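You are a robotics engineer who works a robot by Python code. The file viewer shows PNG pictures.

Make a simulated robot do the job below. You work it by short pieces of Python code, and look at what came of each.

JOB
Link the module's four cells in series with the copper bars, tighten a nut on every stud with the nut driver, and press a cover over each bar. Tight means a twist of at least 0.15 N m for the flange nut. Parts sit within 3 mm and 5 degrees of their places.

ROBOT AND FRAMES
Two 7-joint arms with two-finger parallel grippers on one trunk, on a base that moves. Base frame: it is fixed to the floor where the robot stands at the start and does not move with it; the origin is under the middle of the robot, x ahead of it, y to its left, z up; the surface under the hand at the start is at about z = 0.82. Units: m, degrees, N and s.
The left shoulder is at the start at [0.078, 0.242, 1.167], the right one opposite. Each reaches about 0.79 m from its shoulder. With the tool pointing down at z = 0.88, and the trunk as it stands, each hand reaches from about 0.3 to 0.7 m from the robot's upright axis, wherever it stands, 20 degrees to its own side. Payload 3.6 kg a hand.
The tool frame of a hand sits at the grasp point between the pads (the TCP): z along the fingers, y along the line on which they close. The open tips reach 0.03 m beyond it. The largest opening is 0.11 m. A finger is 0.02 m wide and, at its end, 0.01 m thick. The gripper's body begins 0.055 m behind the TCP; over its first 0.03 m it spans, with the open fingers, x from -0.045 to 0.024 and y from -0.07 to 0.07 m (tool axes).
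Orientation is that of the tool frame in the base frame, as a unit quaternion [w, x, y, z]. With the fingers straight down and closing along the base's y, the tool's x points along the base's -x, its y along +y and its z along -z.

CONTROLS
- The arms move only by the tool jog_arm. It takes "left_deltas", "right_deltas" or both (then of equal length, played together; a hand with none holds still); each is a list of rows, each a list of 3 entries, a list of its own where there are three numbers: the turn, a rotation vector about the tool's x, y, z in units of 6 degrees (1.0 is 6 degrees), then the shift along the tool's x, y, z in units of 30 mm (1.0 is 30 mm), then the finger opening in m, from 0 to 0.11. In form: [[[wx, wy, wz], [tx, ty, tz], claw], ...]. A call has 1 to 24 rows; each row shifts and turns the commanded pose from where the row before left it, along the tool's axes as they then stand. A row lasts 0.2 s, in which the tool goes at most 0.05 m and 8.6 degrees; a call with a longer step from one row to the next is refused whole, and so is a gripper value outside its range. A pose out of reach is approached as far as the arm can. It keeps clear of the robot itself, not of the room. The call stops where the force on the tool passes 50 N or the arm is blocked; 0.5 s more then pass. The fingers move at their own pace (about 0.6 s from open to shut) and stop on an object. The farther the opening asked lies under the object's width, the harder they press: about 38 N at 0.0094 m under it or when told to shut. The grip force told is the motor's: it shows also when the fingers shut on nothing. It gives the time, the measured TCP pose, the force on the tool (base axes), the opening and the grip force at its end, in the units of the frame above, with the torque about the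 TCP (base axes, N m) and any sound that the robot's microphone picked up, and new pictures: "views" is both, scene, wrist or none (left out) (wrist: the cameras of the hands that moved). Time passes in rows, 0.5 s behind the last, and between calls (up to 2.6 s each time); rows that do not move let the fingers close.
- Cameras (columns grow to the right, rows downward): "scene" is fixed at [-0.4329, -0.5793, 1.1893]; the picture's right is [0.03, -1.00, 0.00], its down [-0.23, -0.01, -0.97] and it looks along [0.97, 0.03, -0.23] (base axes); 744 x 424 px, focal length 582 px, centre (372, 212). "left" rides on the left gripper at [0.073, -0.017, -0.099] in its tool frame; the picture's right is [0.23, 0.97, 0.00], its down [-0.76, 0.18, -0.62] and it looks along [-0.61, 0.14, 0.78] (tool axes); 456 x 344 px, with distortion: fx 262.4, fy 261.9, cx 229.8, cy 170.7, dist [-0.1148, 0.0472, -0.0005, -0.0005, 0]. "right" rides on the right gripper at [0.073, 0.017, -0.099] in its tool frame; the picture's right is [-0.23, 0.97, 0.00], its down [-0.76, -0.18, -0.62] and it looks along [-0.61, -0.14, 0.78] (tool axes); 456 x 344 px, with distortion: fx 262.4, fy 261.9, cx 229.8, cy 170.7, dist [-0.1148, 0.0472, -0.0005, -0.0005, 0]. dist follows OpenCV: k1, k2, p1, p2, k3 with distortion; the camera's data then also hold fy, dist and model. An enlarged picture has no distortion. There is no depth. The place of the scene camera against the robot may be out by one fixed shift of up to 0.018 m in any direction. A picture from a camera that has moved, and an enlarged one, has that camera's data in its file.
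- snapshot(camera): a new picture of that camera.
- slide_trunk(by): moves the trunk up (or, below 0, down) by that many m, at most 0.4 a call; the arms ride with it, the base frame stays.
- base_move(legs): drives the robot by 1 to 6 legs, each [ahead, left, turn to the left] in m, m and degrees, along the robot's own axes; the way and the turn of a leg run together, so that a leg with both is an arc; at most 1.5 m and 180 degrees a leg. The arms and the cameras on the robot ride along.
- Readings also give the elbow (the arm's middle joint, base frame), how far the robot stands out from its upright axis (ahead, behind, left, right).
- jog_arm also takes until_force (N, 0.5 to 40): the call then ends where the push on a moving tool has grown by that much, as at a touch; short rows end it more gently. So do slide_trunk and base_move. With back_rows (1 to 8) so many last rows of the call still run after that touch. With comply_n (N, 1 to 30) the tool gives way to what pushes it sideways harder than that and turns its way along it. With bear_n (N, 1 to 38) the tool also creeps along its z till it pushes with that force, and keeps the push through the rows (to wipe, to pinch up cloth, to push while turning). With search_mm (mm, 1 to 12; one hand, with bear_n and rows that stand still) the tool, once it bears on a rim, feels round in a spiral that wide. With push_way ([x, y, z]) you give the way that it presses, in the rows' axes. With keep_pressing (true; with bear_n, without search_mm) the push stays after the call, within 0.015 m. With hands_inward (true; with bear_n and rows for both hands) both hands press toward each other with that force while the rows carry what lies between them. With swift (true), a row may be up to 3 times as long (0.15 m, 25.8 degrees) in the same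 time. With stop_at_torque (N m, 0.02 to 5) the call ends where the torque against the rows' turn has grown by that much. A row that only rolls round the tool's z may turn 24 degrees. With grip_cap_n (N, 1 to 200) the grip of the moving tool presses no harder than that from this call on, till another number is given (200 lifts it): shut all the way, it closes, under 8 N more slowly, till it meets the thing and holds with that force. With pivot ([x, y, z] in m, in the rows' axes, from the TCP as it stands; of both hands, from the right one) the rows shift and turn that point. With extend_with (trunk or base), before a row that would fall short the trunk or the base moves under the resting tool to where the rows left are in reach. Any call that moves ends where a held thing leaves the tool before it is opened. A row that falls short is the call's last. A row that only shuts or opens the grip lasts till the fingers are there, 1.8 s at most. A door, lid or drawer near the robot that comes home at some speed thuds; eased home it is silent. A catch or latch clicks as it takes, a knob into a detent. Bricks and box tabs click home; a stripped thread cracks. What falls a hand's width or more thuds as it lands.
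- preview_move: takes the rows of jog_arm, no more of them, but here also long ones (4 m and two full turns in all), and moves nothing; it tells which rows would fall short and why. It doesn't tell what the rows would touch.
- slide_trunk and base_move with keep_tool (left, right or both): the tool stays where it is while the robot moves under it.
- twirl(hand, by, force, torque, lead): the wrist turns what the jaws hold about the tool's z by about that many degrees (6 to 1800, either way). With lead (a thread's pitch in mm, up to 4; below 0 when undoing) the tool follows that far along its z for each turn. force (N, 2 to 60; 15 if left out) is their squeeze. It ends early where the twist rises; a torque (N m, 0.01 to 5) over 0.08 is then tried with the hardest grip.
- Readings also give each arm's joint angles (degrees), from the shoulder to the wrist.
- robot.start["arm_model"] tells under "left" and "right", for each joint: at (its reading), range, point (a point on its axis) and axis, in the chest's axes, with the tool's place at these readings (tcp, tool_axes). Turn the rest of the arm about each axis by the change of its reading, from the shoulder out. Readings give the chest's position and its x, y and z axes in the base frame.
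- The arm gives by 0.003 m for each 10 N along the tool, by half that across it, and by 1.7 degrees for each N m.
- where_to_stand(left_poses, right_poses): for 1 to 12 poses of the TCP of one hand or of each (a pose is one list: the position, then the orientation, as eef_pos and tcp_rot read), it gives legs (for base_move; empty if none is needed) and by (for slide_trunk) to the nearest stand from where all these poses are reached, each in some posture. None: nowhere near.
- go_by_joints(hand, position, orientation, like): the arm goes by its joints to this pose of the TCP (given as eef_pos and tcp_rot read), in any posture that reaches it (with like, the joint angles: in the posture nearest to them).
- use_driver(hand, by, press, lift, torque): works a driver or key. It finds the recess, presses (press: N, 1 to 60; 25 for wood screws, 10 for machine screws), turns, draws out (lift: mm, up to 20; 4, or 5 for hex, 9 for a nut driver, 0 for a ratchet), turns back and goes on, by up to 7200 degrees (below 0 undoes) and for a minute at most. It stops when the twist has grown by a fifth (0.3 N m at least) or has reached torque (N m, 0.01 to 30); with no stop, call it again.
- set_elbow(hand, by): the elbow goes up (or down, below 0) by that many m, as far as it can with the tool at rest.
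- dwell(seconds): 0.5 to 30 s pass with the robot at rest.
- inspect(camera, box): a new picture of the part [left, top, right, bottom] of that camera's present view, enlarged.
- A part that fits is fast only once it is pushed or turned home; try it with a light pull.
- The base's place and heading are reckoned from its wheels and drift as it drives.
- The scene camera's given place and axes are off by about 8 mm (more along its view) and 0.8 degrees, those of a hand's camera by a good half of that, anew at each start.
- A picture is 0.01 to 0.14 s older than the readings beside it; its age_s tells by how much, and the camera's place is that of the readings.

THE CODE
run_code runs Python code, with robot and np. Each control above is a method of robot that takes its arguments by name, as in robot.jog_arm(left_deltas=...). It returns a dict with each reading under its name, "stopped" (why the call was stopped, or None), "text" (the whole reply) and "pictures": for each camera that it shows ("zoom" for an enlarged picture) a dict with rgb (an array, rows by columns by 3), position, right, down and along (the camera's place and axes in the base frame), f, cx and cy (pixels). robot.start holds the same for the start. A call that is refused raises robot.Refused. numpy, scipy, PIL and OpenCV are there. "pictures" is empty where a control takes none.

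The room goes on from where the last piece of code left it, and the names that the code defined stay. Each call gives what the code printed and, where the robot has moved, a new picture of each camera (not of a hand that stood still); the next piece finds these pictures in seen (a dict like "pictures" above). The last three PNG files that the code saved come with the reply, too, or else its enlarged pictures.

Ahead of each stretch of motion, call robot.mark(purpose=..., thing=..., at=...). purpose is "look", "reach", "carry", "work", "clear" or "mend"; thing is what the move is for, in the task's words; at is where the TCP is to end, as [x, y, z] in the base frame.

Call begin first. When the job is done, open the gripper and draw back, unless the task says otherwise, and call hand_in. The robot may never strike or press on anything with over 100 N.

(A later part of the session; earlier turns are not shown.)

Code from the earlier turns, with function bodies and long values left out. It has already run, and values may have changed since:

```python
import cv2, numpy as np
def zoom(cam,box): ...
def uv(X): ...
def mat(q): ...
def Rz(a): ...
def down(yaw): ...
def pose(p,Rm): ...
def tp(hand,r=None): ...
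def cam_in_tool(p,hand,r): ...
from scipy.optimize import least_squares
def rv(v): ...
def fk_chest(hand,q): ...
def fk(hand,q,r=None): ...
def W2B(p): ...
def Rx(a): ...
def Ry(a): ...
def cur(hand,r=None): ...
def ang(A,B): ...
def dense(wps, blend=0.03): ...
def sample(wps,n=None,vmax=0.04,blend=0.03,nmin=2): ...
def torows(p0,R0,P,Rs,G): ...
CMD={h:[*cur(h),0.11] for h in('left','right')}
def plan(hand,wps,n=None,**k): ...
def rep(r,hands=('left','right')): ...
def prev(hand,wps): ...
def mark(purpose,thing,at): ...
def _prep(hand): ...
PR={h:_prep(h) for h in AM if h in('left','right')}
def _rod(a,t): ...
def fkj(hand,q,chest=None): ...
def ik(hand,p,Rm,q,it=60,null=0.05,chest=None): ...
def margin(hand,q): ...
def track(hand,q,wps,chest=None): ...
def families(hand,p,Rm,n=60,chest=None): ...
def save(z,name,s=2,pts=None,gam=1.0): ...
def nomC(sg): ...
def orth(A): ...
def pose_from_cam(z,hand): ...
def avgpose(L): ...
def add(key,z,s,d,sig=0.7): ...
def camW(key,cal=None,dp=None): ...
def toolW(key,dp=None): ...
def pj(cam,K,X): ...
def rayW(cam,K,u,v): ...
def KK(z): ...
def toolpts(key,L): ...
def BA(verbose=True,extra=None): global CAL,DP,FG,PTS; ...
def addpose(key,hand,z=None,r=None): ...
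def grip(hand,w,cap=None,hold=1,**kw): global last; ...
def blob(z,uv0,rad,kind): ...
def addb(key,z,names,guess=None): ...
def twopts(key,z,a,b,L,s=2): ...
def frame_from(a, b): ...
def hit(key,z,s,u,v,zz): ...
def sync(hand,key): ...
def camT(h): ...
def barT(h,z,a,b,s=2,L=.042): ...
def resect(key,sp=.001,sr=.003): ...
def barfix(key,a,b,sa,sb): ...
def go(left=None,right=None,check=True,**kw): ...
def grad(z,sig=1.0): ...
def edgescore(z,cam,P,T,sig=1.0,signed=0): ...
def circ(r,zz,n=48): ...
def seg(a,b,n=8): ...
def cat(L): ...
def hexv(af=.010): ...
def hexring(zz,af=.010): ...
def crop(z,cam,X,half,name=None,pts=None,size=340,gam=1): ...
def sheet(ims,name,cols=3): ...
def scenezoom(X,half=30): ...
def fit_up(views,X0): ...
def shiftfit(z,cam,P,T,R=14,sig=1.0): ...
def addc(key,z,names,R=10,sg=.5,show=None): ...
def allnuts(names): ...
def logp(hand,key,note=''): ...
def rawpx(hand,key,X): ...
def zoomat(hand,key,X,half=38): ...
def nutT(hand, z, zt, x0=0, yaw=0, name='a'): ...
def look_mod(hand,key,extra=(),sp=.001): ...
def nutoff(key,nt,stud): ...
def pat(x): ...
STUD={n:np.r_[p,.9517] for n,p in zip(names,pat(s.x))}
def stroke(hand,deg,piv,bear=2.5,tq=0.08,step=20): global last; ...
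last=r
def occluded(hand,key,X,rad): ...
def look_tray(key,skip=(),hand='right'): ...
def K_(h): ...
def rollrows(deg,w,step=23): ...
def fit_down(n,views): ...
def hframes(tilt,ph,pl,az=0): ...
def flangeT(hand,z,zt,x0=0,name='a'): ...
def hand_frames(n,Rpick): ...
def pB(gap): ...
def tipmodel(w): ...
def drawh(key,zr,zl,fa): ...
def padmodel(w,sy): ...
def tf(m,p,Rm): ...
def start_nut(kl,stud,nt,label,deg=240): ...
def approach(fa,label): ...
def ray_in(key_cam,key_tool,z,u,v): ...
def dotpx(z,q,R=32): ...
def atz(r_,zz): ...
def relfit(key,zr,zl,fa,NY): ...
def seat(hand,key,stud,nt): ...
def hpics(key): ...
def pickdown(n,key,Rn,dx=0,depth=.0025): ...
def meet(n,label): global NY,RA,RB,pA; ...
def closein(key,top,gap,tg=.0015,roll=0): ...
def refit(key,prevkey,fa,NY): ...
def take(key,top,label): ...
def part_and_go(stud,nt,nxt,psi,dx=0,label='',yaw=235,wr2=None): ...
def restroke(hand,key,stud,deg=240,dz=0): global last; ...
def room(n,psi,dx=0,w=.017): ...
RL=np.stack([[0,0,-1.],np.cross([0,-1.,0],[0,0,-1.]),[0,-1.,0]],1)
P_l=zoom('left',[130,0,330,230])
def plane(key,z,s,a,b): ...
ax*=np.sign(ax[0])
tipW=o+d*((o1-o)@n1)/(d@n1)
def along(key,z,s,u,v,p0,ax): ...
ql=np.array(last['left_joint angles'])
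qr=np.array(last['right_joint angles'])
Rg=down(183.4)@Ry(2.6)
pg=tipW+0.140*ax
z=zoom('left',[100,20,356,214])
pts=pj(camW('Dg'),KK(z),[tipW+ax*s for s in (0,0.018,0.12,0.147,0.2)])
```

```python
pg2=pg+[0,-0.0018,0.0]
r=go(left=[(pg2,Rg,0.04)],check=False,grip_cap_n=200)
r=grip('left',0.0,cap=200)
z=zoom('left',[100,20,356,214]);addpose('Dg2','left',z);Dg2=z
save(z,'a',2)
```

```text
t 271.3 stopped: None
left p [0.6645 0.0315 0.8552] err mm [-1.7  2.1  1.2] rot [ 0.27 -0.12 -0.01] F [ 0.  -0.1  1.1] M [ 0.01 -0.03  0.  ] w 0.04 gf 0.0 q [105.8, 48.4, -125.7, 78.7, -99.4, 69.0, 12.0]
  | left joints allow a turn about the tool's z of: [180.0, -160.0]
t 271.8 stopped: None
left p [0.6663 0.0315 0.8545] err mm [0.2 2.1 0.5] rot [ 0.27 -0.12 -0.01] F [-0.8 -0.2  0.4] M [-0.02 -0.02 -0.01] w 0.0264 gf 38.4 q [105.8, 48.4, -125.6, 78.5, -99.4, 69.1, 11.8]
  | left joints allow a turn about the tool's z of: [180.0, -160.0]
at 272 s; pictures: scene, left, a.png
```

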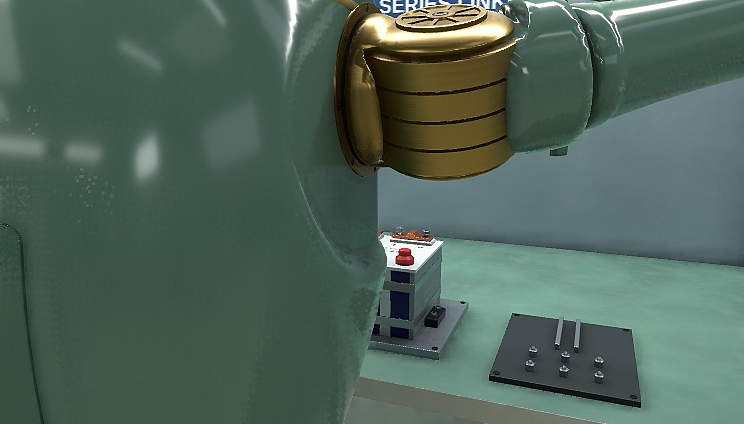

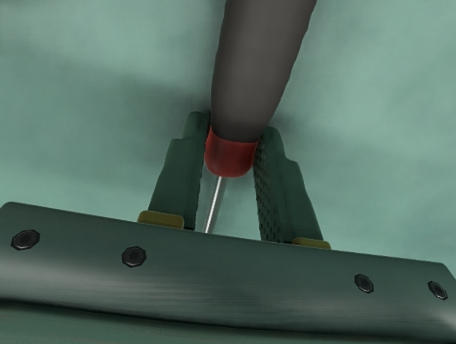

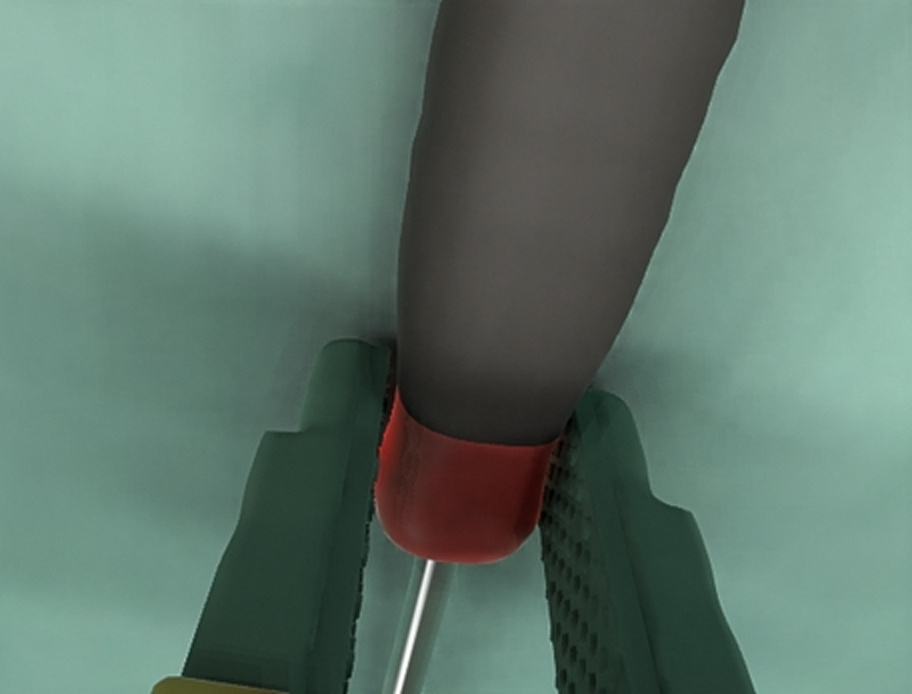

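```python
RH=RL@Rz(180)
H=np.array([0.55,-0.26,1.10]); pl=H-RH[:,2]*0.02
mark('carry','nut driver',pl)
Lw=[(pg2+[0,0,0.09],Rg),(pl+[0.015,0.07,-0.005],RH),(pl,RH)]
Rw=[(np.array([0.54,-0.42,1.22]),down(170)),(H+[0,-0.04,0.14],down(180)),(H+[0,0,0.14],down(180),0.06)]
# clearance check by calculation
n=max(len(plan('left',Lw)[0]),len(plan('right',Rw)[0]));print(n)
sl=[tuple(CMD['left'])]+[(w[0],w[1],0) for w in Lw]; sr=[tuple(CMD['right'])]+[(w[0],w[1],0) for w in Rw]
Pl_,Rl_,_=sample(sl,n);Pr_,Rr_,_=sample(sr,n)
for a,A,b in zip(Pl_,Rl_,Pr_):
    print(a.round(3),'tip',(a+A@[-.14,0,.02]).round(3),'end',(a+A@[.092,0,.02]).round(3),'R',b.round(3))
```

```text
23
[0.666 0.029 0.867] tip [0.527 0.021 0.841] end [0.759 0.035 0.851] R [ 0.53  -0.615  1.123]
[0.666 0.029 0.894] tip [0.527 0.021 0.868] end [0.759 0.035 0.878] R [ 0.531 -0.604  1.128]
[0.665 0.028 0.934] tip [0.527 0.021 0.906] end [0.758 0.033 0.919] R [ 0.532 -0.587  1.136]
[0.66  0.017 0.953] tip [0.523 0.018 0.917] end [0.754 0.015 0.944] R [ 0.532 -0.571  1.145]
[0.654 0.006 0.962] tip [0.521 0.013 0.916] end [ 0.748 -0.004  0.96 ] R [ 0.533 -0.554  1.153]
[ 0.648 -0.005  0.97 ] tip [0.519 0.008 0.915] end [ 0.741 -0.022  0.976] R [ 0.534 -0.538  1.161]
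[ 0.643 -0.017  0.979] tip [0.519 0.002 0.913] end [ 0.733 -0.039  0.992] R [ 0.535 -0.522  1.169]
[ 0.637 -0.028  0.988] tip [ 0.52  -0.005  0.912] end [ 0.724 -0.056  1.008] R [ 0.536 -0.505  1.177]
[ 0.631 -0.039  0.996] tip [ 0.521 -0.013  0.911] end [ 0.715 -0.072  1.025] R [ 0.537 -0.489  1.186]
[ 0.625 -0.051  1.005] tip [ 0.523 -0.023  0.911] end [ 0.704 -0.087  1.041] R [ 0.537 -0.472  1.194]
[ 0.62  -0.062  1.013] tip [ 0.527 -0.034  0.911] end [ 0.693 -0.101  1.058] R [ 0.538 -0.456  1.202]
[ 0.614 -0.074  1.022] tip [ 0.53  -0.046  0.911] end [ 0.681 -0.115  1.074] R [ 0.539 -0.44   1.21 ]
[ 0.608 -0.085  1.031] tip [ 0.534 -0.059  0.913] end [ 0.668 -0.127  1.089] R [ 0.54  -0.423  1.217]
[ 0.602 -0.096  1.039] tip [ 0.539 -0.073  0.915] end [ 0.655 -0.138  1.105] R [ 0.541 -0.405  1.222]
[ 0.597 -0.108  1.048] tip [ 0.543 -0.088  0.918] end [ 0.642 -0.149  1.119] R [ 0.543 -0.387  1.225]
[ 0.591 -0.119  1.056] tip [ 0.548 -0.105  0.922] end [ 0.628 -0.158  1.133] R [ 0.544 -0.369  1.228]
[ 0.585 -0.13   1.065] tip [ 0.553 -0.122  0.928] end [ 0.614 -0.167  1.147] R [ 0.546 -0.351  1.231]
[ 0.579 -0.142  1.073] tip [ 0.557 -0.141  0.934] end [ 0.6   -0.174  1.159] R [ 0.547 -0.333  1.235]
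[ 0.574 -0.153  1.082] tip [ 0.56  -0.16   0.941] end [ 0.586 -0.181  1.171] R [ 0.549 -0.315  1.237]
[ 0.568 -0.165  1.091] tip [ 0.563 -0.181  0.95 ] end [ 0.572 -0.188  1.182] R [ 0.55  -0.297  1.239]
[ 0.558 -0.201  1.097] tip [ 0.558 -0.221  0.957] end [ 0.558 -0.221  1.189] R [ 0.55  -0.278  1.24 ]
[ 0.553 -0.227  1.099] tip [ 0.553 -0.247  0.959] end [ 0.553 -0.247  1.191] R [ 0.55  -0.266  1.24 ]
[ 0.55 -0.24  1.1 ] tip [ 0.55 -0.26  0.96] end [ 0.55  -0.26   1.192] R [ 0.55 -0.26  1.24]
at 272 s; pictures: none, as the robot has not moved
```

```python
r=go(left=Lw,right=Rw)
zl=zoom('left',[60,0,396,253]);addpose('Hl','left',zl);Hl=zl
zr=zoom('right',[130,40,330,191]);addpose('Hr','right',zr);Hr=zr
A=[H+[0,0,s-0.14] for s in (0,0.018,0.12,0.147,0.213,0.231)]
save(zl,'a',2,pj(camW('Hl'),KK(zl),A));save(zr,'b',2,pj(camW('Hr'),KK(zr),A))
```

```text
t 277.5 stopped: None
left p [ 0.5485 -0.2397  1.0999] err mm [-1.5  0.3 -0.1] rot [ 0.16  0.08 -0.03] F [-0.4  0.7 -1.8] M [ 0.03 -0.01 -0.02] w 0.0264 gf 37.9 q [86.0, 62.7, -86.9, 115.7, -13.3, 42.2, -109.5]
right p [ 0.5488 -0.2584  1.2417] err mm [-1.2  1.6  1.7] rot [ 0.   0.  -0.1] F [-0.1  0.3  0.2] M [-0.04 -0.   -0.01] w 0.0595 gf 0.1 q [133.6, -8.7, -87.1, 57.3, -108.4, 133.2, 21.4]
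  | left joints allow a turn about the tool's z of: [100.0, -320.0]
  | right joints allow a turn about the tool's z of: [170.0, -190.0]
at 278 s; pictures: scene, right, left, a.png, b.png
```

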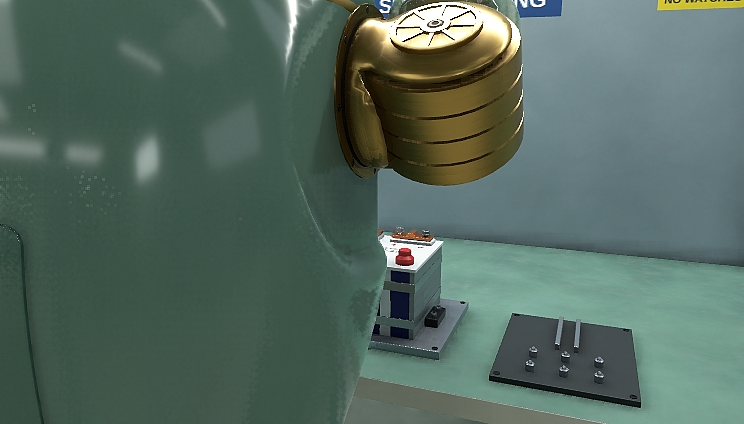

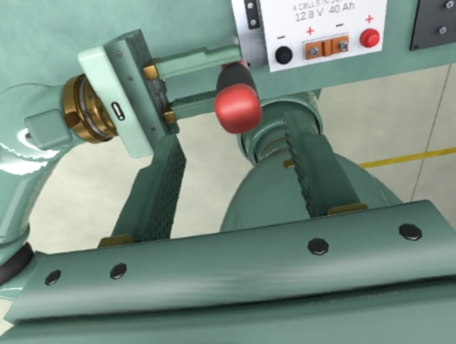

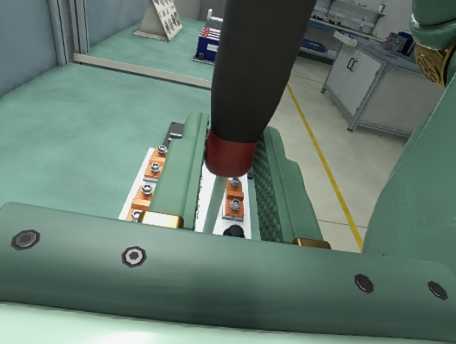

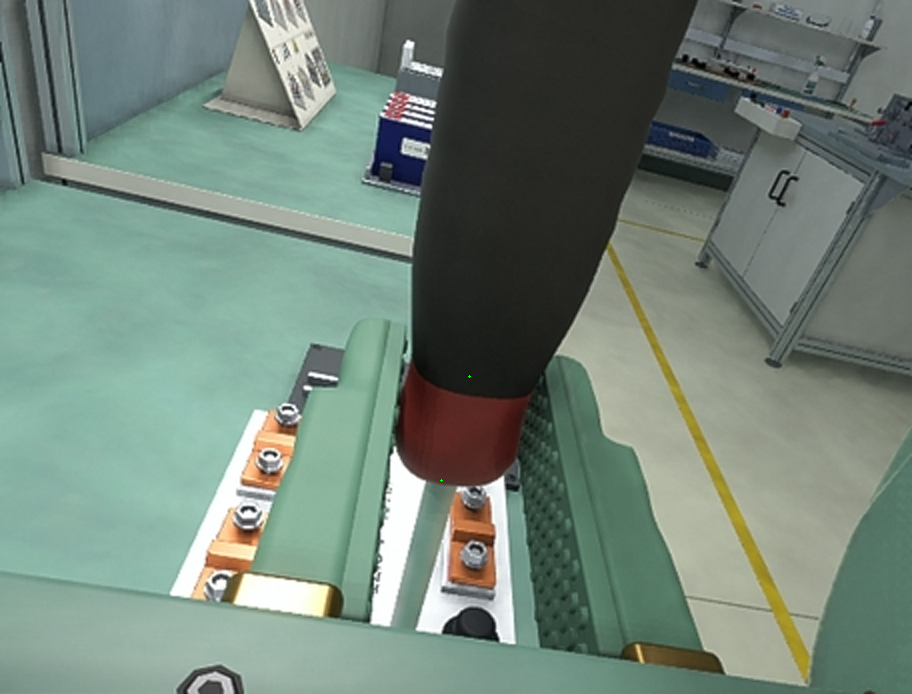

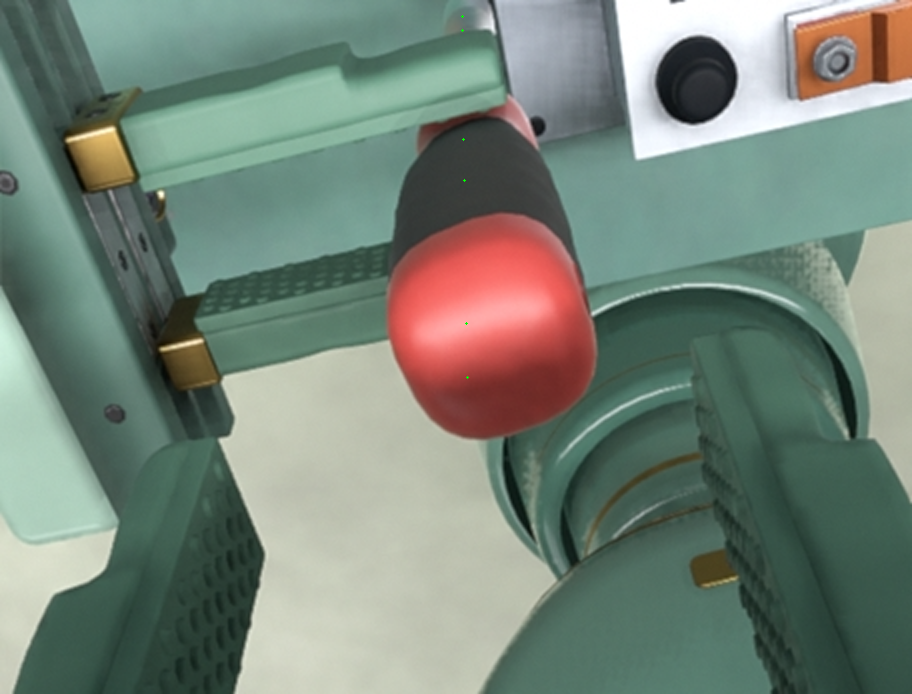

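```python
Hg=np.array([0.5495,-0.2632,1.150])
mark('reach','nut driver',Hg)
r=go(right=[(Hg+[0,0,0.06],down(180),0.052),(Hg,down(180),0.048)],vmax=0.03)
zl=zoom('left',[100,0,400,226]);addpose('Hl2','left',zl);Hl2=zl
zr=zoom('right',[90,20,370,231]);addpose('Hr2','right',zr);Hr2=zr
save(zl,'a',2,gam=.6);save(zr,'b',2,gam=.7)
```

```text
t 279.2 stopped: None
right p [ 0.5487 -0.2603  1.1498] err mm [-0.8  2.9 -0.2] rot [-0.23 -0.04 -0.21] F [-0.7 -0.1  0.5] M [-0.02 -0.04 -0.02] w 0.0485 gf 0.0 q [120.5, -4.0, -84.6, 73.6, -113.5, 123.5, 36.8]
  | right joints allow a turn about the tool's z of: [160.0, -210.0]
at 279 s; pictures: scene, right, left, a.png, b.png
```

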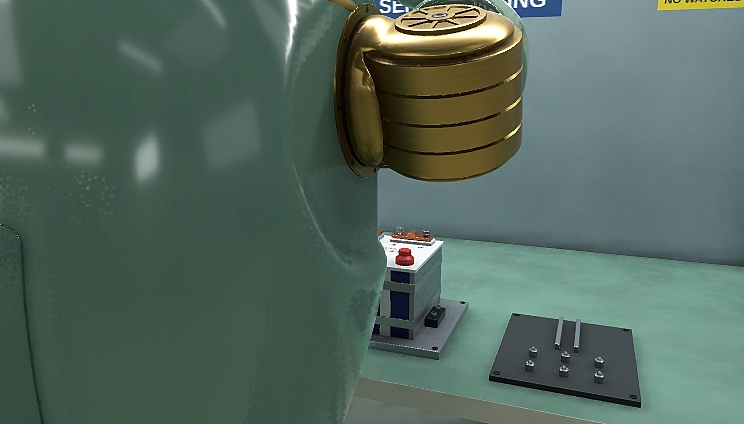

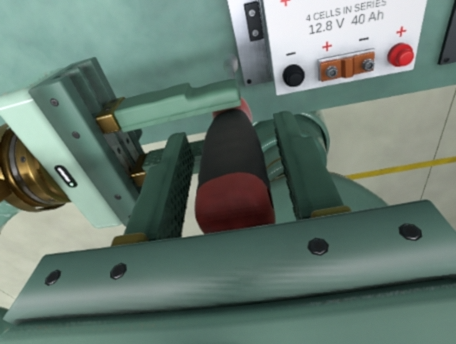

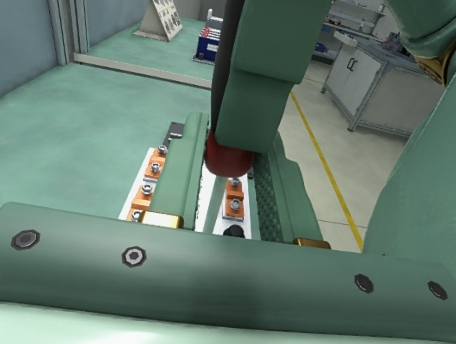

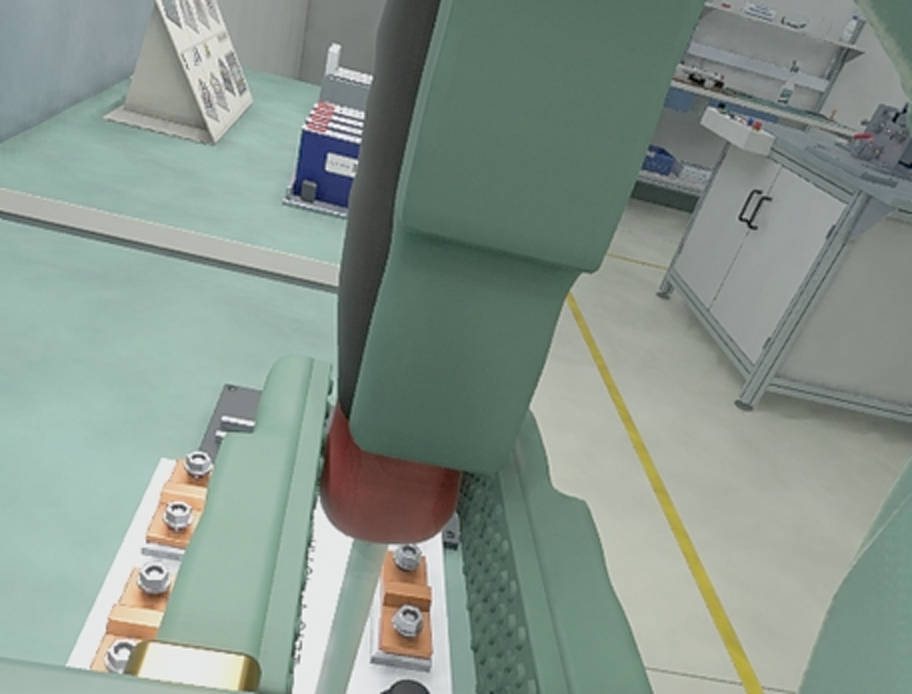

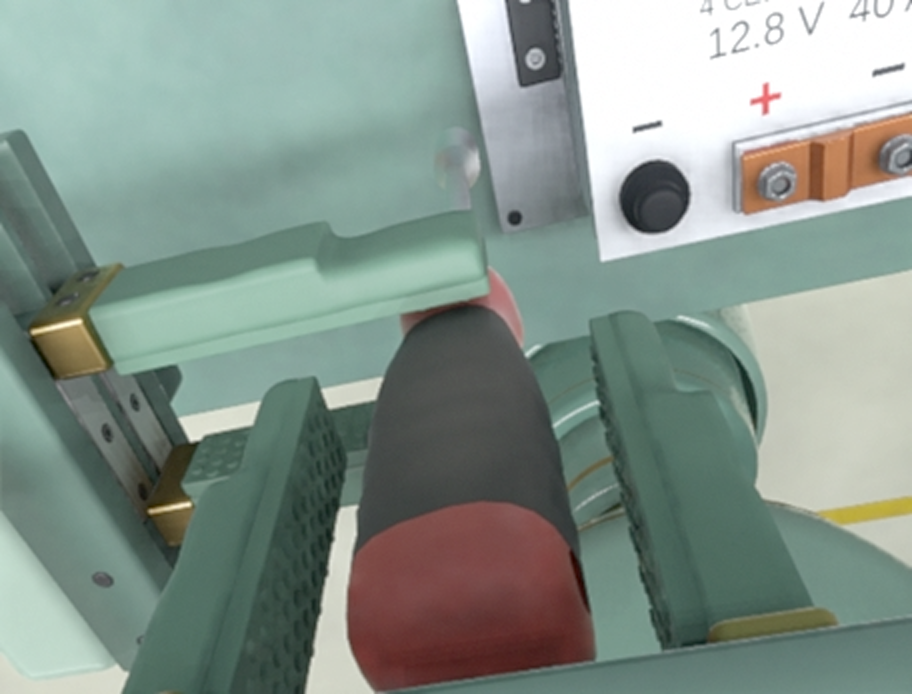

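```python
def rayT(hand,z,u,v,s=2): return rayW(camT(hand),KK(z),(u+.5)/s,(v+.5)/s)
def hitT(hand,z,u,v,axis,val,s=2):
    o,d=rayT(hand,z,u,v,s);return o+d*(val-o[axis])/d[axis]
# right camera: y of the driver axis (assuming x=0)
for nm,a,b in[('socket',(435,158),(481,158)),('collar',(401,328),(523,328)),('cap',(348,620),(594,640)),('mid',(370,450),(553,440))]:
    o,d1=rayT('right',zr,*a);o,d2=rayT('right',zr,*b);d=(d1+d2);d/=np.linalg.norm(d)
    X=o+d*(0-o[0])/d[0];print(nm,(X*1000).round(1),'r',round(np.linalg.norm(X-o)*np.sin(np.arccos(d1@d2)/2)*1000,1))
# left camera: right finger outer face at left-tool z
zf=0.0232-0.0243-0.010
for a,b,zz in[((352,440),(503,470),zf),((402,228),(595,270),zf-0.005)]:
    A=hitT('left',zl,*a,2,zz);B=hitT('left',zl,*b,2,zz);print('finger',(A*1000).round(1),(B*1000).round(1),((A+B)*500).round(1))
for nm,z_,a,b in[('neck',Hl,(413,365),(532,392)),('mid',Hl,(430,170),(623,210)),('top',Hl,(457,2),(684,50)),('shaft',Hl,(393,620),(418,626))]:
    o,d1=rayT('left',z_,*a);o,d2=rayT('left',z_,*b);d=(d1+d2);d/=np.linalg.norm(d)
    X=o+d*(0.0232-o[2])/d[2];print(nm,(X*1000).round(1),'r',round(np.linalg.norm(X-o)*np.sin(np.arccos(d1@d2)/2)*1000,1))
```

```text
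socket [  0.   -0.2 178.3] r 7.6
collar [ 0.   0.4 56.4] r 12.9
cap [  0.    0.9 -28.4] r 15.7
mid [ 0.  -0.  13.5] r 15.5
finger [ 19.8 -10.6 -11.1] [ 19.6   9.8 -11.1] [ 19.7  -0.4 -11.1]
finger [ 48.4 -10.8 -16.1] [ 48.7   9.7 -16.1] [ 48.6  -0.6 -16.1]
neck [ 4.3  0.8 23.2] r 12.3
mid [41.7  1.1 23.2] r 16.4
top [65.3  0.9 23.2] r 16.9
shaft [-74.2   0.8  23.2] r 3.5
at 279 s; pictures: none, as the robot has not moved
```

```python
Hg=Hg+[-0.0013,-0.0003,0]
r=go(right=[(Hg,down(180),0.04)],check=False,grip_cap_n=200)
r=grip('right',0.0,cap=200);rep(r,['left'])
zr=zoom('right',[90,20,370,231]);save(zr,'b',2,gam=.7)
```

```text
t 279.9 stopped: None
right p [ 0.5476 -0.2627  1.1517] err mm [-0.6  0.8  1.7] rot [-0.13  0.09 -0.21] F [-0.7 -0.4  0. ] M [-0.02  0.02  0.03] w 0.0406 gf 0.0 q [120.6, -3.9, -84.5, 73.6, -113.4, 123.6, 36.7]
  | right joints allow a turn about the tool's z of: [160.0, -210.0]
t 280.5 stopped: None
right p [ 0.5477 -0.2629  1.1516] err mm [-0.5  0.6  1.6] rot [-0.13  0.09 -0.21] F [ 0.9 -0.1  1. ] M [ 0.02 -0.03 -0.02] w 0.029 gf 38.2 q [120.6, -3.9, -84.5, 73.7, -113.4, 123.6, 36.8]
  | right joints allow a turn about the tool's z of: [160.0, -210.0]
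t 280.5 stopped: None
left p [ 0.5484 -0.2397  1.0995] err mm [-1.6  0.3 -0.5] rot [ 0.07 -0.05 -0.03] F [-1.   1.3 -2.2] M [0.05 0.01 0.  ] w 0.0264 gf 37.6 q [86.0, 62.7, -86.9, 115.7, -13.3, 42.2, -109.5]
  | right joints allow a turn about the tool's z of: [160.0, -210.0]
at 281 s; pictures: scene, right, left, b.png
```

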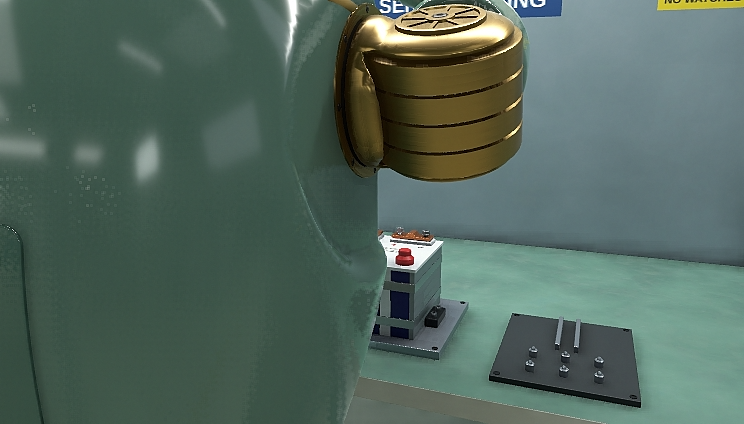

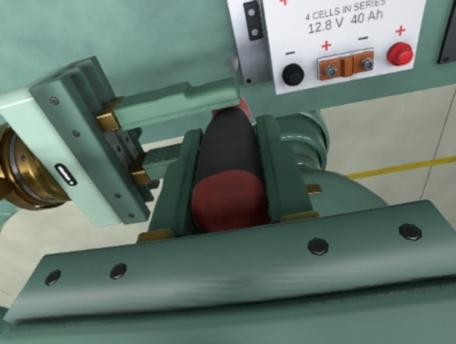

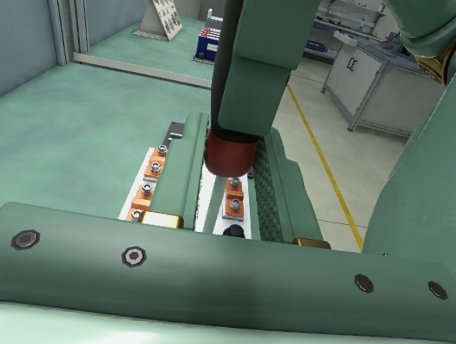

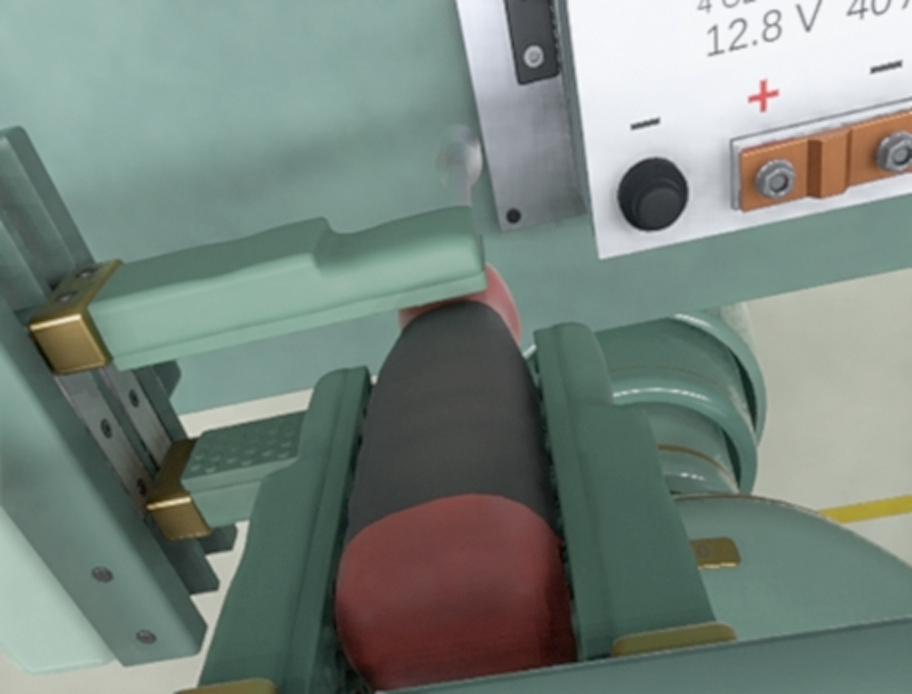

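```python
pw=pl+[0.0,0.10,-0.02]
mark('clear','nut driver',pw)
r=go(left=[(pl,RH,0.045)],check=False)
r=go(left=[(pl+[0,0.05,0],RH,0.07),(pw,RH,0.08)])
p1=np.array([STUD['B1'][0],STUD['B1'][1],1.163])
mark('reach','nut on stud B1',p1)
r=go(right=[(Hg+[0.015,-0.015,0.013],down(180)),(p1,down(180))],vmax=0.03)
look_mod('right','T1');look_mod('left','T1l',sp=.0015)
X=p1+[0,0,-0.195]
a=zoomat('right','T1',X,38);b=zoomat('left','T1l',X,38);T1a,T1b=a,b
save(a,'a',2);save(b,'b',2)
```

```text
t 281.3 stopped: None
left p [ 0.5485 -0.2397  1.0998] err mm [-1.5  0.3 -0.2] rot [0.11 0.02 0.26] F [0.8 0.4 0.9] M [-0.03 -0.02  0.03] w 0.0456 gf 0.1 q [86.0, 62.7, -86.9, 115.7, -13.4, 42.2, -109.4]
  | left joints allow a turn about the tool's z of: [100.0, -320.0]
t 282.6 stopped: None
left p [ 0.5501 -0.1399  1.0803] err mm [0.1 0.1 0.3] rot [0.23 0.04 0.01] F [-0.6  0.6  0.2] M [-0.   -0.02 -0.01] w 0.0806 gf 0.1 q [81.1, 73.4, -84.7, 107.9, -19.3, 64.3, -119.5]
  | left joints allow a turn about the tool's z of: [60.0, -310.0]
t 284.2 stopped: None
right p [ 0.6141 -0.3282  1.1651] err mm [-0.2  0.9  2.1] rot [-0.02  0.11 -0.21] F [-0.1  0.6 -1.4] M [-0.02  0.   -0.01] w 0.029 gf 37.9 q [122.9, 3.0, -90.1, 66.7, -112.2, 124.8, 21.3]
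  | right joints allow a turn about the tool's z of: [170.0, -190.0]
T1 resect [ 0.6138 -0.3286  1.1655] [0.1 0.4 1.3] [-0.04  0.08 -0.03] rms 0.39 n 6
[('p1', [0.09, 0.08], 44), ('p2', [0.08, -0.09], 45), ('p3', [0.07, -0.05], 45), ('p4', 'area', 17), ('m1', 'area', 82), ('m2', [0.09, 0.05], 26), ('m3', [-0.19, -0.03], 26), ('m4', [-0.06, 0.02], 26)]
T1 resect [ 0.6138 -0.3286  1.1655] [0.1 0.4 1.3] [-0.04  0.07 -0.03] rms 0.39 n 6
true-cmd [-0.45  0.4   2.51] read-true [ 0.27  0.47 -0.41]
T1l resect [ 0.5499 -0.1397  1.0791] [ 0.2  0.3 -0.8] [0.06 0.01 0.03] rms 0.23 n 8
[('p1', [0.03, 0.22], 47), ('p2', [0.03, 0.04], 48), ('p3', [0.09, -0.01], 47), ('p4', [0.06, 0.11], 48), ('m1', [-0.03, -0.06], 27), ('m2', [-0.02, -0.04], 28), ('m3', [-0.11, -0.13], 27), ('m4', [-0.03, -0.21], 27)]
T1l resect [ 0.5499 -0.1398  1.0791] [ 0.2  0.3 -0.8] [0.06 0.02 0.03] rms 0.23 n 8
true-cmd [-0.13  0.25 -0.93] read-true [-0.19  0.07  0.83]
at 284 s; pictures: scene, right, left, a.png, b.png
```

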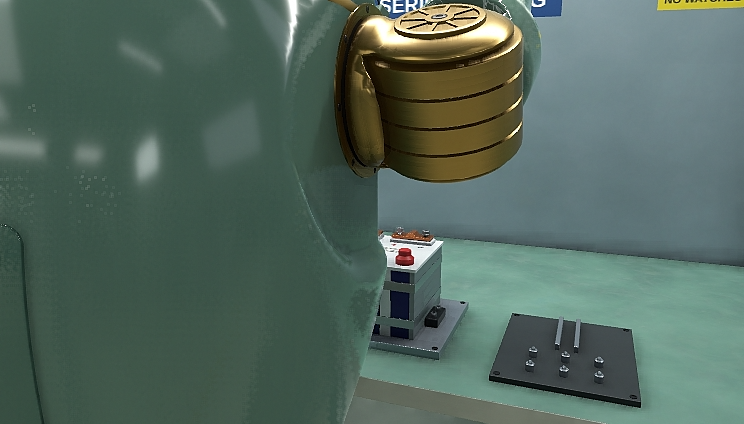

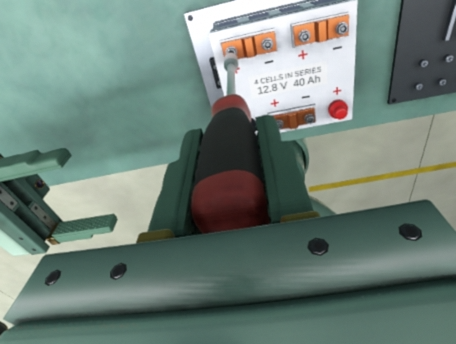

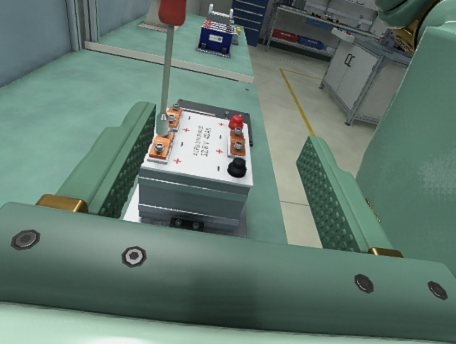

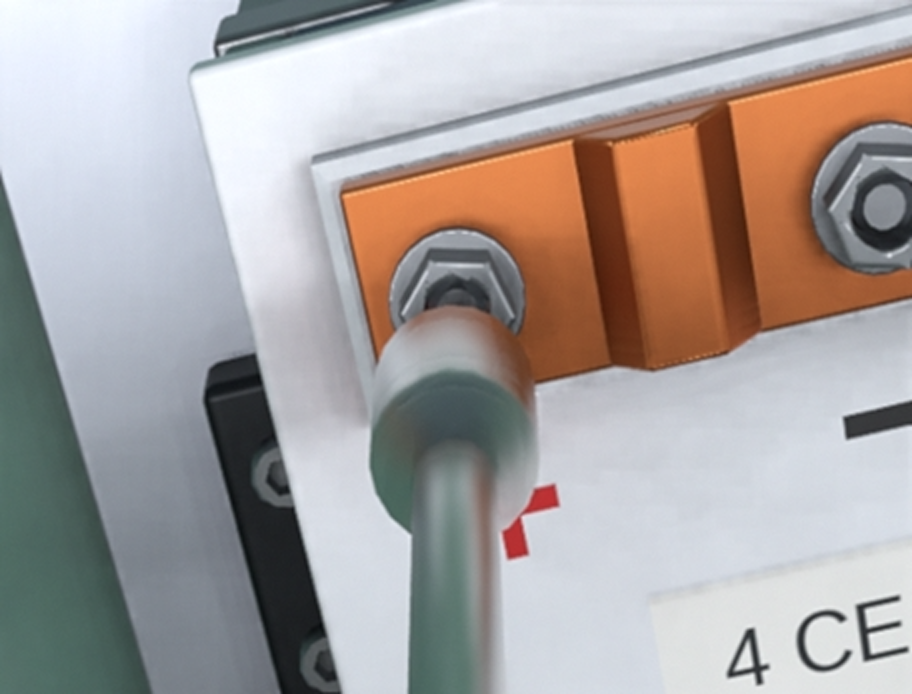

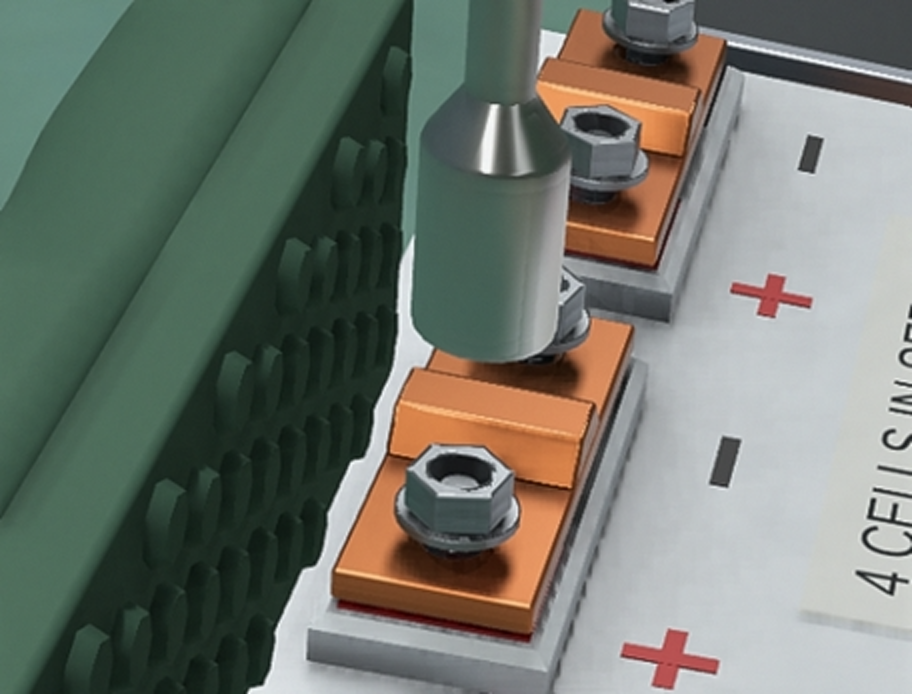

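```python
def fit_sock(views,x0,axis):
    # views: (key,z,rim pts,silhouette pts)
    e1=np.cross(axis,[0,1,0]);e1/=np.linalg.norm(e1);e2=np.cross(axis,e1)
    def f(x):
        out=[]
        for key,z,rim,sil in views:
            cam=camW(key)
            for u,v in rim:
                o,d=rayW(cam,KK(z),(u+.5)/2,(v+.5)/2);P=o+d*((x[:3]-o)@axis)/(d@axis);out.append((np.linalg.norm(P-x[:3])-x[3])*abs(d@axis)**.5)
            for u,v in sil:
                o,d=rayW(cam,KK(z),(u+.5)/2,(v+.5)/2);n=np.cross(d,axis);n/=np.linalg.norm(n);out.append(abs((x[:3]-o)@n)-x[3])
        return np.array(out)*1000
    s=least_squares(f,np.r_[x0,0.0075],x_scale=1e-3);return s.x,s.fun
pT,RT=toolW('T1')
x,res=fit_sock([('T1',T1a,[(455,305),(410,318),(500,320),(385,345),(527,352)],[(371,430),(539,430)]),('T1l',T1b,[(490,362),(440,350),(535,355)],[(412,300),(560,320),(419,160),(570,170)])],pT+RT@[0,0,.192],RT[:,2])
print(x,res.round(2));TIP=RT.T@(x[:3]-pT);print('tip in tool',TIP*1000, 'rel stud',(x[:3]-STUD['B1'])*1000)
ring=circ(x[3],0,40)[0]+x[:3]
save(T1a,'a',2,pj(camW('T1'),KK(T1a),np.vstack([ring,circ(.007,0,30)[0]+[*STUD['B1'][:2],0.949]])));save(T1b,'b',2,pj(camW('T1l'),KK(T1b),np.vstack([ring,circ(.005,0,30)[0]+[*STUD['B1'][:2],0.954]])))
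```

```text
[ 0.613  -0.3286  0.9733  0.0075] [-0.07  0.   -0.06  0.01  0.01 -0.05  0.04  0.03  0.01 -0.02  0.01  0.17  0.09 -0.18]
tip in tool [ -0.2916  -0.2975 192.2056] rel stud [-1.2953  0.4525 21.6104]
at 284 s; pictures: a.png, b.png
```

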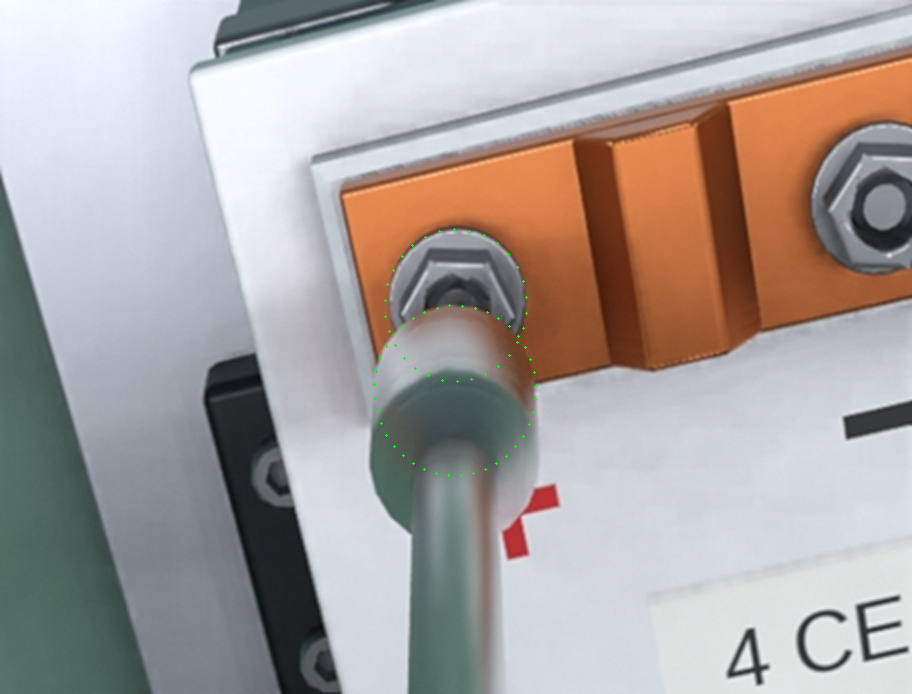

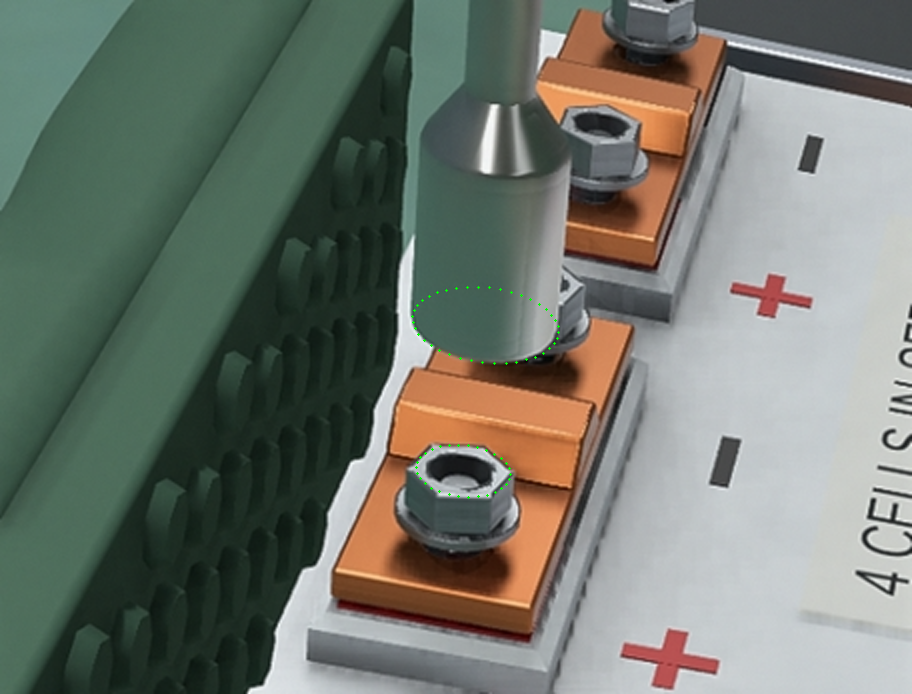

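```python
def overnut(n,yaw=180,h=0.959):
    Rm=down(yaw);return np.array([STUD[n][0],STUD[n][1],h])-Rm@TIP,Rm
def checktip(key,n,show=True):
    look_mod('right',key)
    p,Rm=toolW(key);T=p+Rm@TIP
    print('tip-stud mm',((T-STUD[n])*1000).round(2),'tilt',np.degrees(Rm[:2,2]).round(2))
    if show:
        a=zoomat('right',key,T,38);b=zoomat('left','T1l',T,38)
        ring=circ(.0075,0,40)[0]+T
        if a is not None: save(a,'a',2,pj(camW(key),KK(a),ring))
        if b is not None: save(b,'b',2,pj(camW('T1l'),KK(b),ring))
    return T
sync('right','T1')
p,Rm=overnut('B1')
mark('reach','nut on stud B1',p)
r=go(right=[(p,Rm)],vmax=0.012)
T=checktip('T2','B1')
```

```text
t 285.1 stopped: None
right p [ 0.6149 -0.3291  1.1509] err mm [ 0.4  0.3 -0.3] rot [ 0.19 -0.43 -0.21] F [ 0.5  0.2 -1.6] M [0.03 0.01 0.03] w 0.029 gf 37.9 q [121.0, 3.9, -89.8, 69.1, -113.0, 122.6, 23.8]
  | right joints allow a turn about the tool's z of: [170.0, -190.0]
T2 resect [ 0.6152 -0.3289  1.1505] [ 0.5  0.2 -0.3] [ 0.02 -0.07 -0.04] rms 0.28 n 6
[('p1', [0.01, 0.02], 44), ('p2', [-0.02, -0.03], 45), ('p3', [0.12, -0.07], 45), ('m2', [-0.03, -0.02], 26), ('m3', [-0.08, 0.06], 26), ('m4', [-0.02, 0.02], 26)]
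T2 resect [ 0.6152 -0.3289  1.1505] [ 0.5  0.2 -0.3] [ 0.02 -0.07 -0.04] rms 0.28 n 6
true-cmd [ 0.58  0.41 -0.7 ] read-true [-0.23 -0.12  0.39]
tip-stud mm [1.49 0.7  6.61] tilt [0.27 0.09]
at 285 s; pictures: scene, right, a.png, b.png
```

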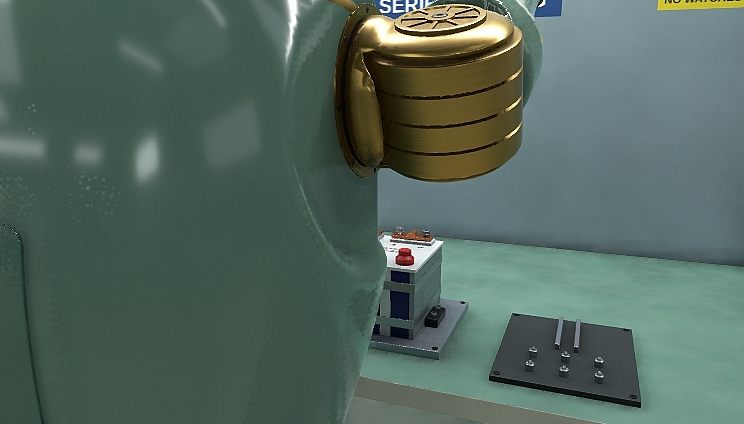

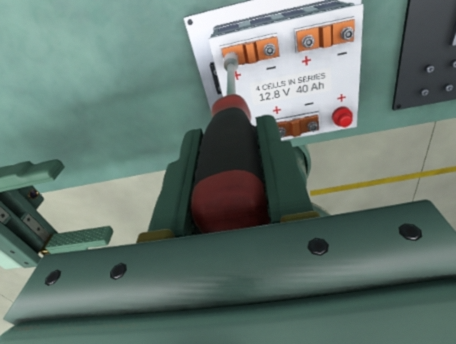

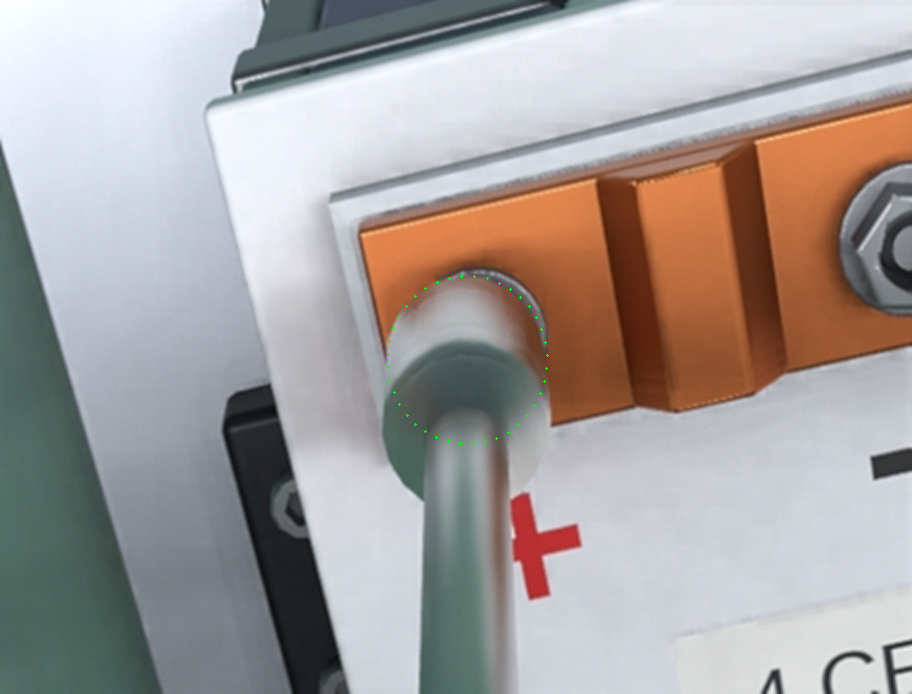

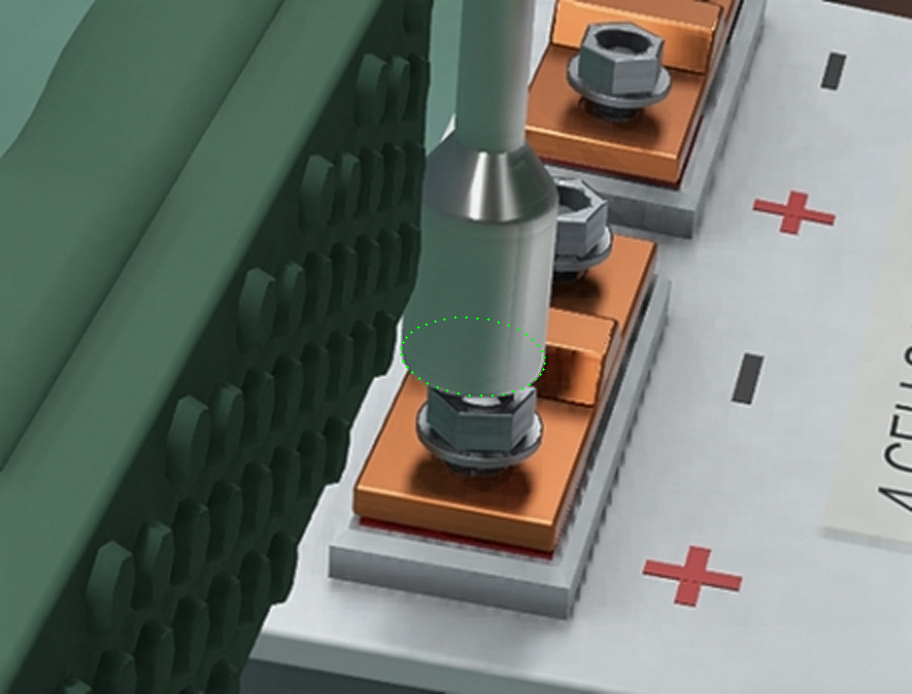

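```python
d=STUD['B1']-T;d[2]=0
r=go(right=[(CMD['right'][0]+d,None)],check=False)
T=checktip('T3','B1',show=False)
assert np.hypot(*(T-STUD['B1'])[:2])<0.0016
mark('work','nut on stud B1',CMD['right'][0]-[0,0,0.013])
r=robot.use_driver(hand='right',by=2400,press=10,lift=9,torque=0.3);last=r
print(r['text'])
```

```text
t 285.7 stopped: None
right p [ 0.613  -0.3296  1.149 ] err mm [-0.1  0.4 -2.2] rot [ 0.06 -0.34 -0.1 ] F [-0.3 -0.1 -1.6] M [-0.02  0.   -0.03] w 0.029 gf 37.6 q [120.9, 4.2, -89.7, 69.8, -112.9, 122.6, 24.3]
  | right joints allow a turn about the tool's z of: [170.0, -190.0]
T3 resect [ 0.6134 -0.3293  1.1502] [ 0.4  0.7 -0. ] [ 0.05 -0.04 -0.08] rms 0.33 n 6
[('p1', [0.0, 0.02], 44), ('p2', [-0.02, -0.04], 45), ('p3', [0.13, -0.07], 45), ('m2', [0.03, -0.03], 26), ('m3', [-0.12, 0.05], 26), ('m4', [-0.03, 0.04], 26)]
T3 resect [ 0.6134 -0.3293  1.1502] [ 0.4  0.7 -0. ] [ 0.05 -0.04 -0.08] rms 0.33 n 6
true-cmd [ 0.26  0.74 -1.  ] read-true [-0.34 -0.3  -1.2 ]
tip-stud mm [-0.53  0.26  6.3 ] tilt [0.21 0.07]
t: 348.6
left_eef_pos: [0.4749, -0.3102, 1.0799]
left_tcp_rot: [-0.576, -0.41, 0.576, -0.41]
left_wrist_force: [0.1, 0.1, 0.7]
left_mean force: [-0.01, -0.02, -0.01]
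left_moment: [-0.02, -0.03, -0.02]
left_grip_width: 0.0806
left_finger_force: 0.2
left_joint angles: [81.1, 73.4, -84.7, 108.0, -19.3, 64.3, -119.5]
left_elbow: [0.3483, 0.0859, 1.1354]
right_eef_pos: [0.4726, -0.5153, 1.1461]
right_tcp_rot: [-0.01, 0.989, 0.147, -0.012]
right_wrist_force: [0.3, -0.8, -1.2]
right_mean force: [-0.02, -0.17, 2.87]
right_moment: [0.02, 0.0, -0.02]
right_grip_width: 0.029
right_finger_force: 38.1
right_joint angles: [126.4, 4.3, -99.8, 68.9, -98.3, 114.6, -11.2]
right_elbow: [0.2495, -0.697, 1.3082]
trunk travel left (down, up): [-0.285, 0.478]
robot x, y, heading: [-0.0084, -0.353, -19.3]
stands out: [0.605, 0.301, 0.599, 0.305]
chest position: [0.0475, -0.3749, 1.1724]
chest axes: [[0.93, -0.33, -0.1616], [0.3343, 0.9425, -0.0004], [0.1525, -0.0537, 0.9869]]
turned: 0.0
stopped: the bit has found no recess
at 349 s; pictures: scene, right, left, 925_zoom.png, 926_zoom.png, 927_zoom.png
```

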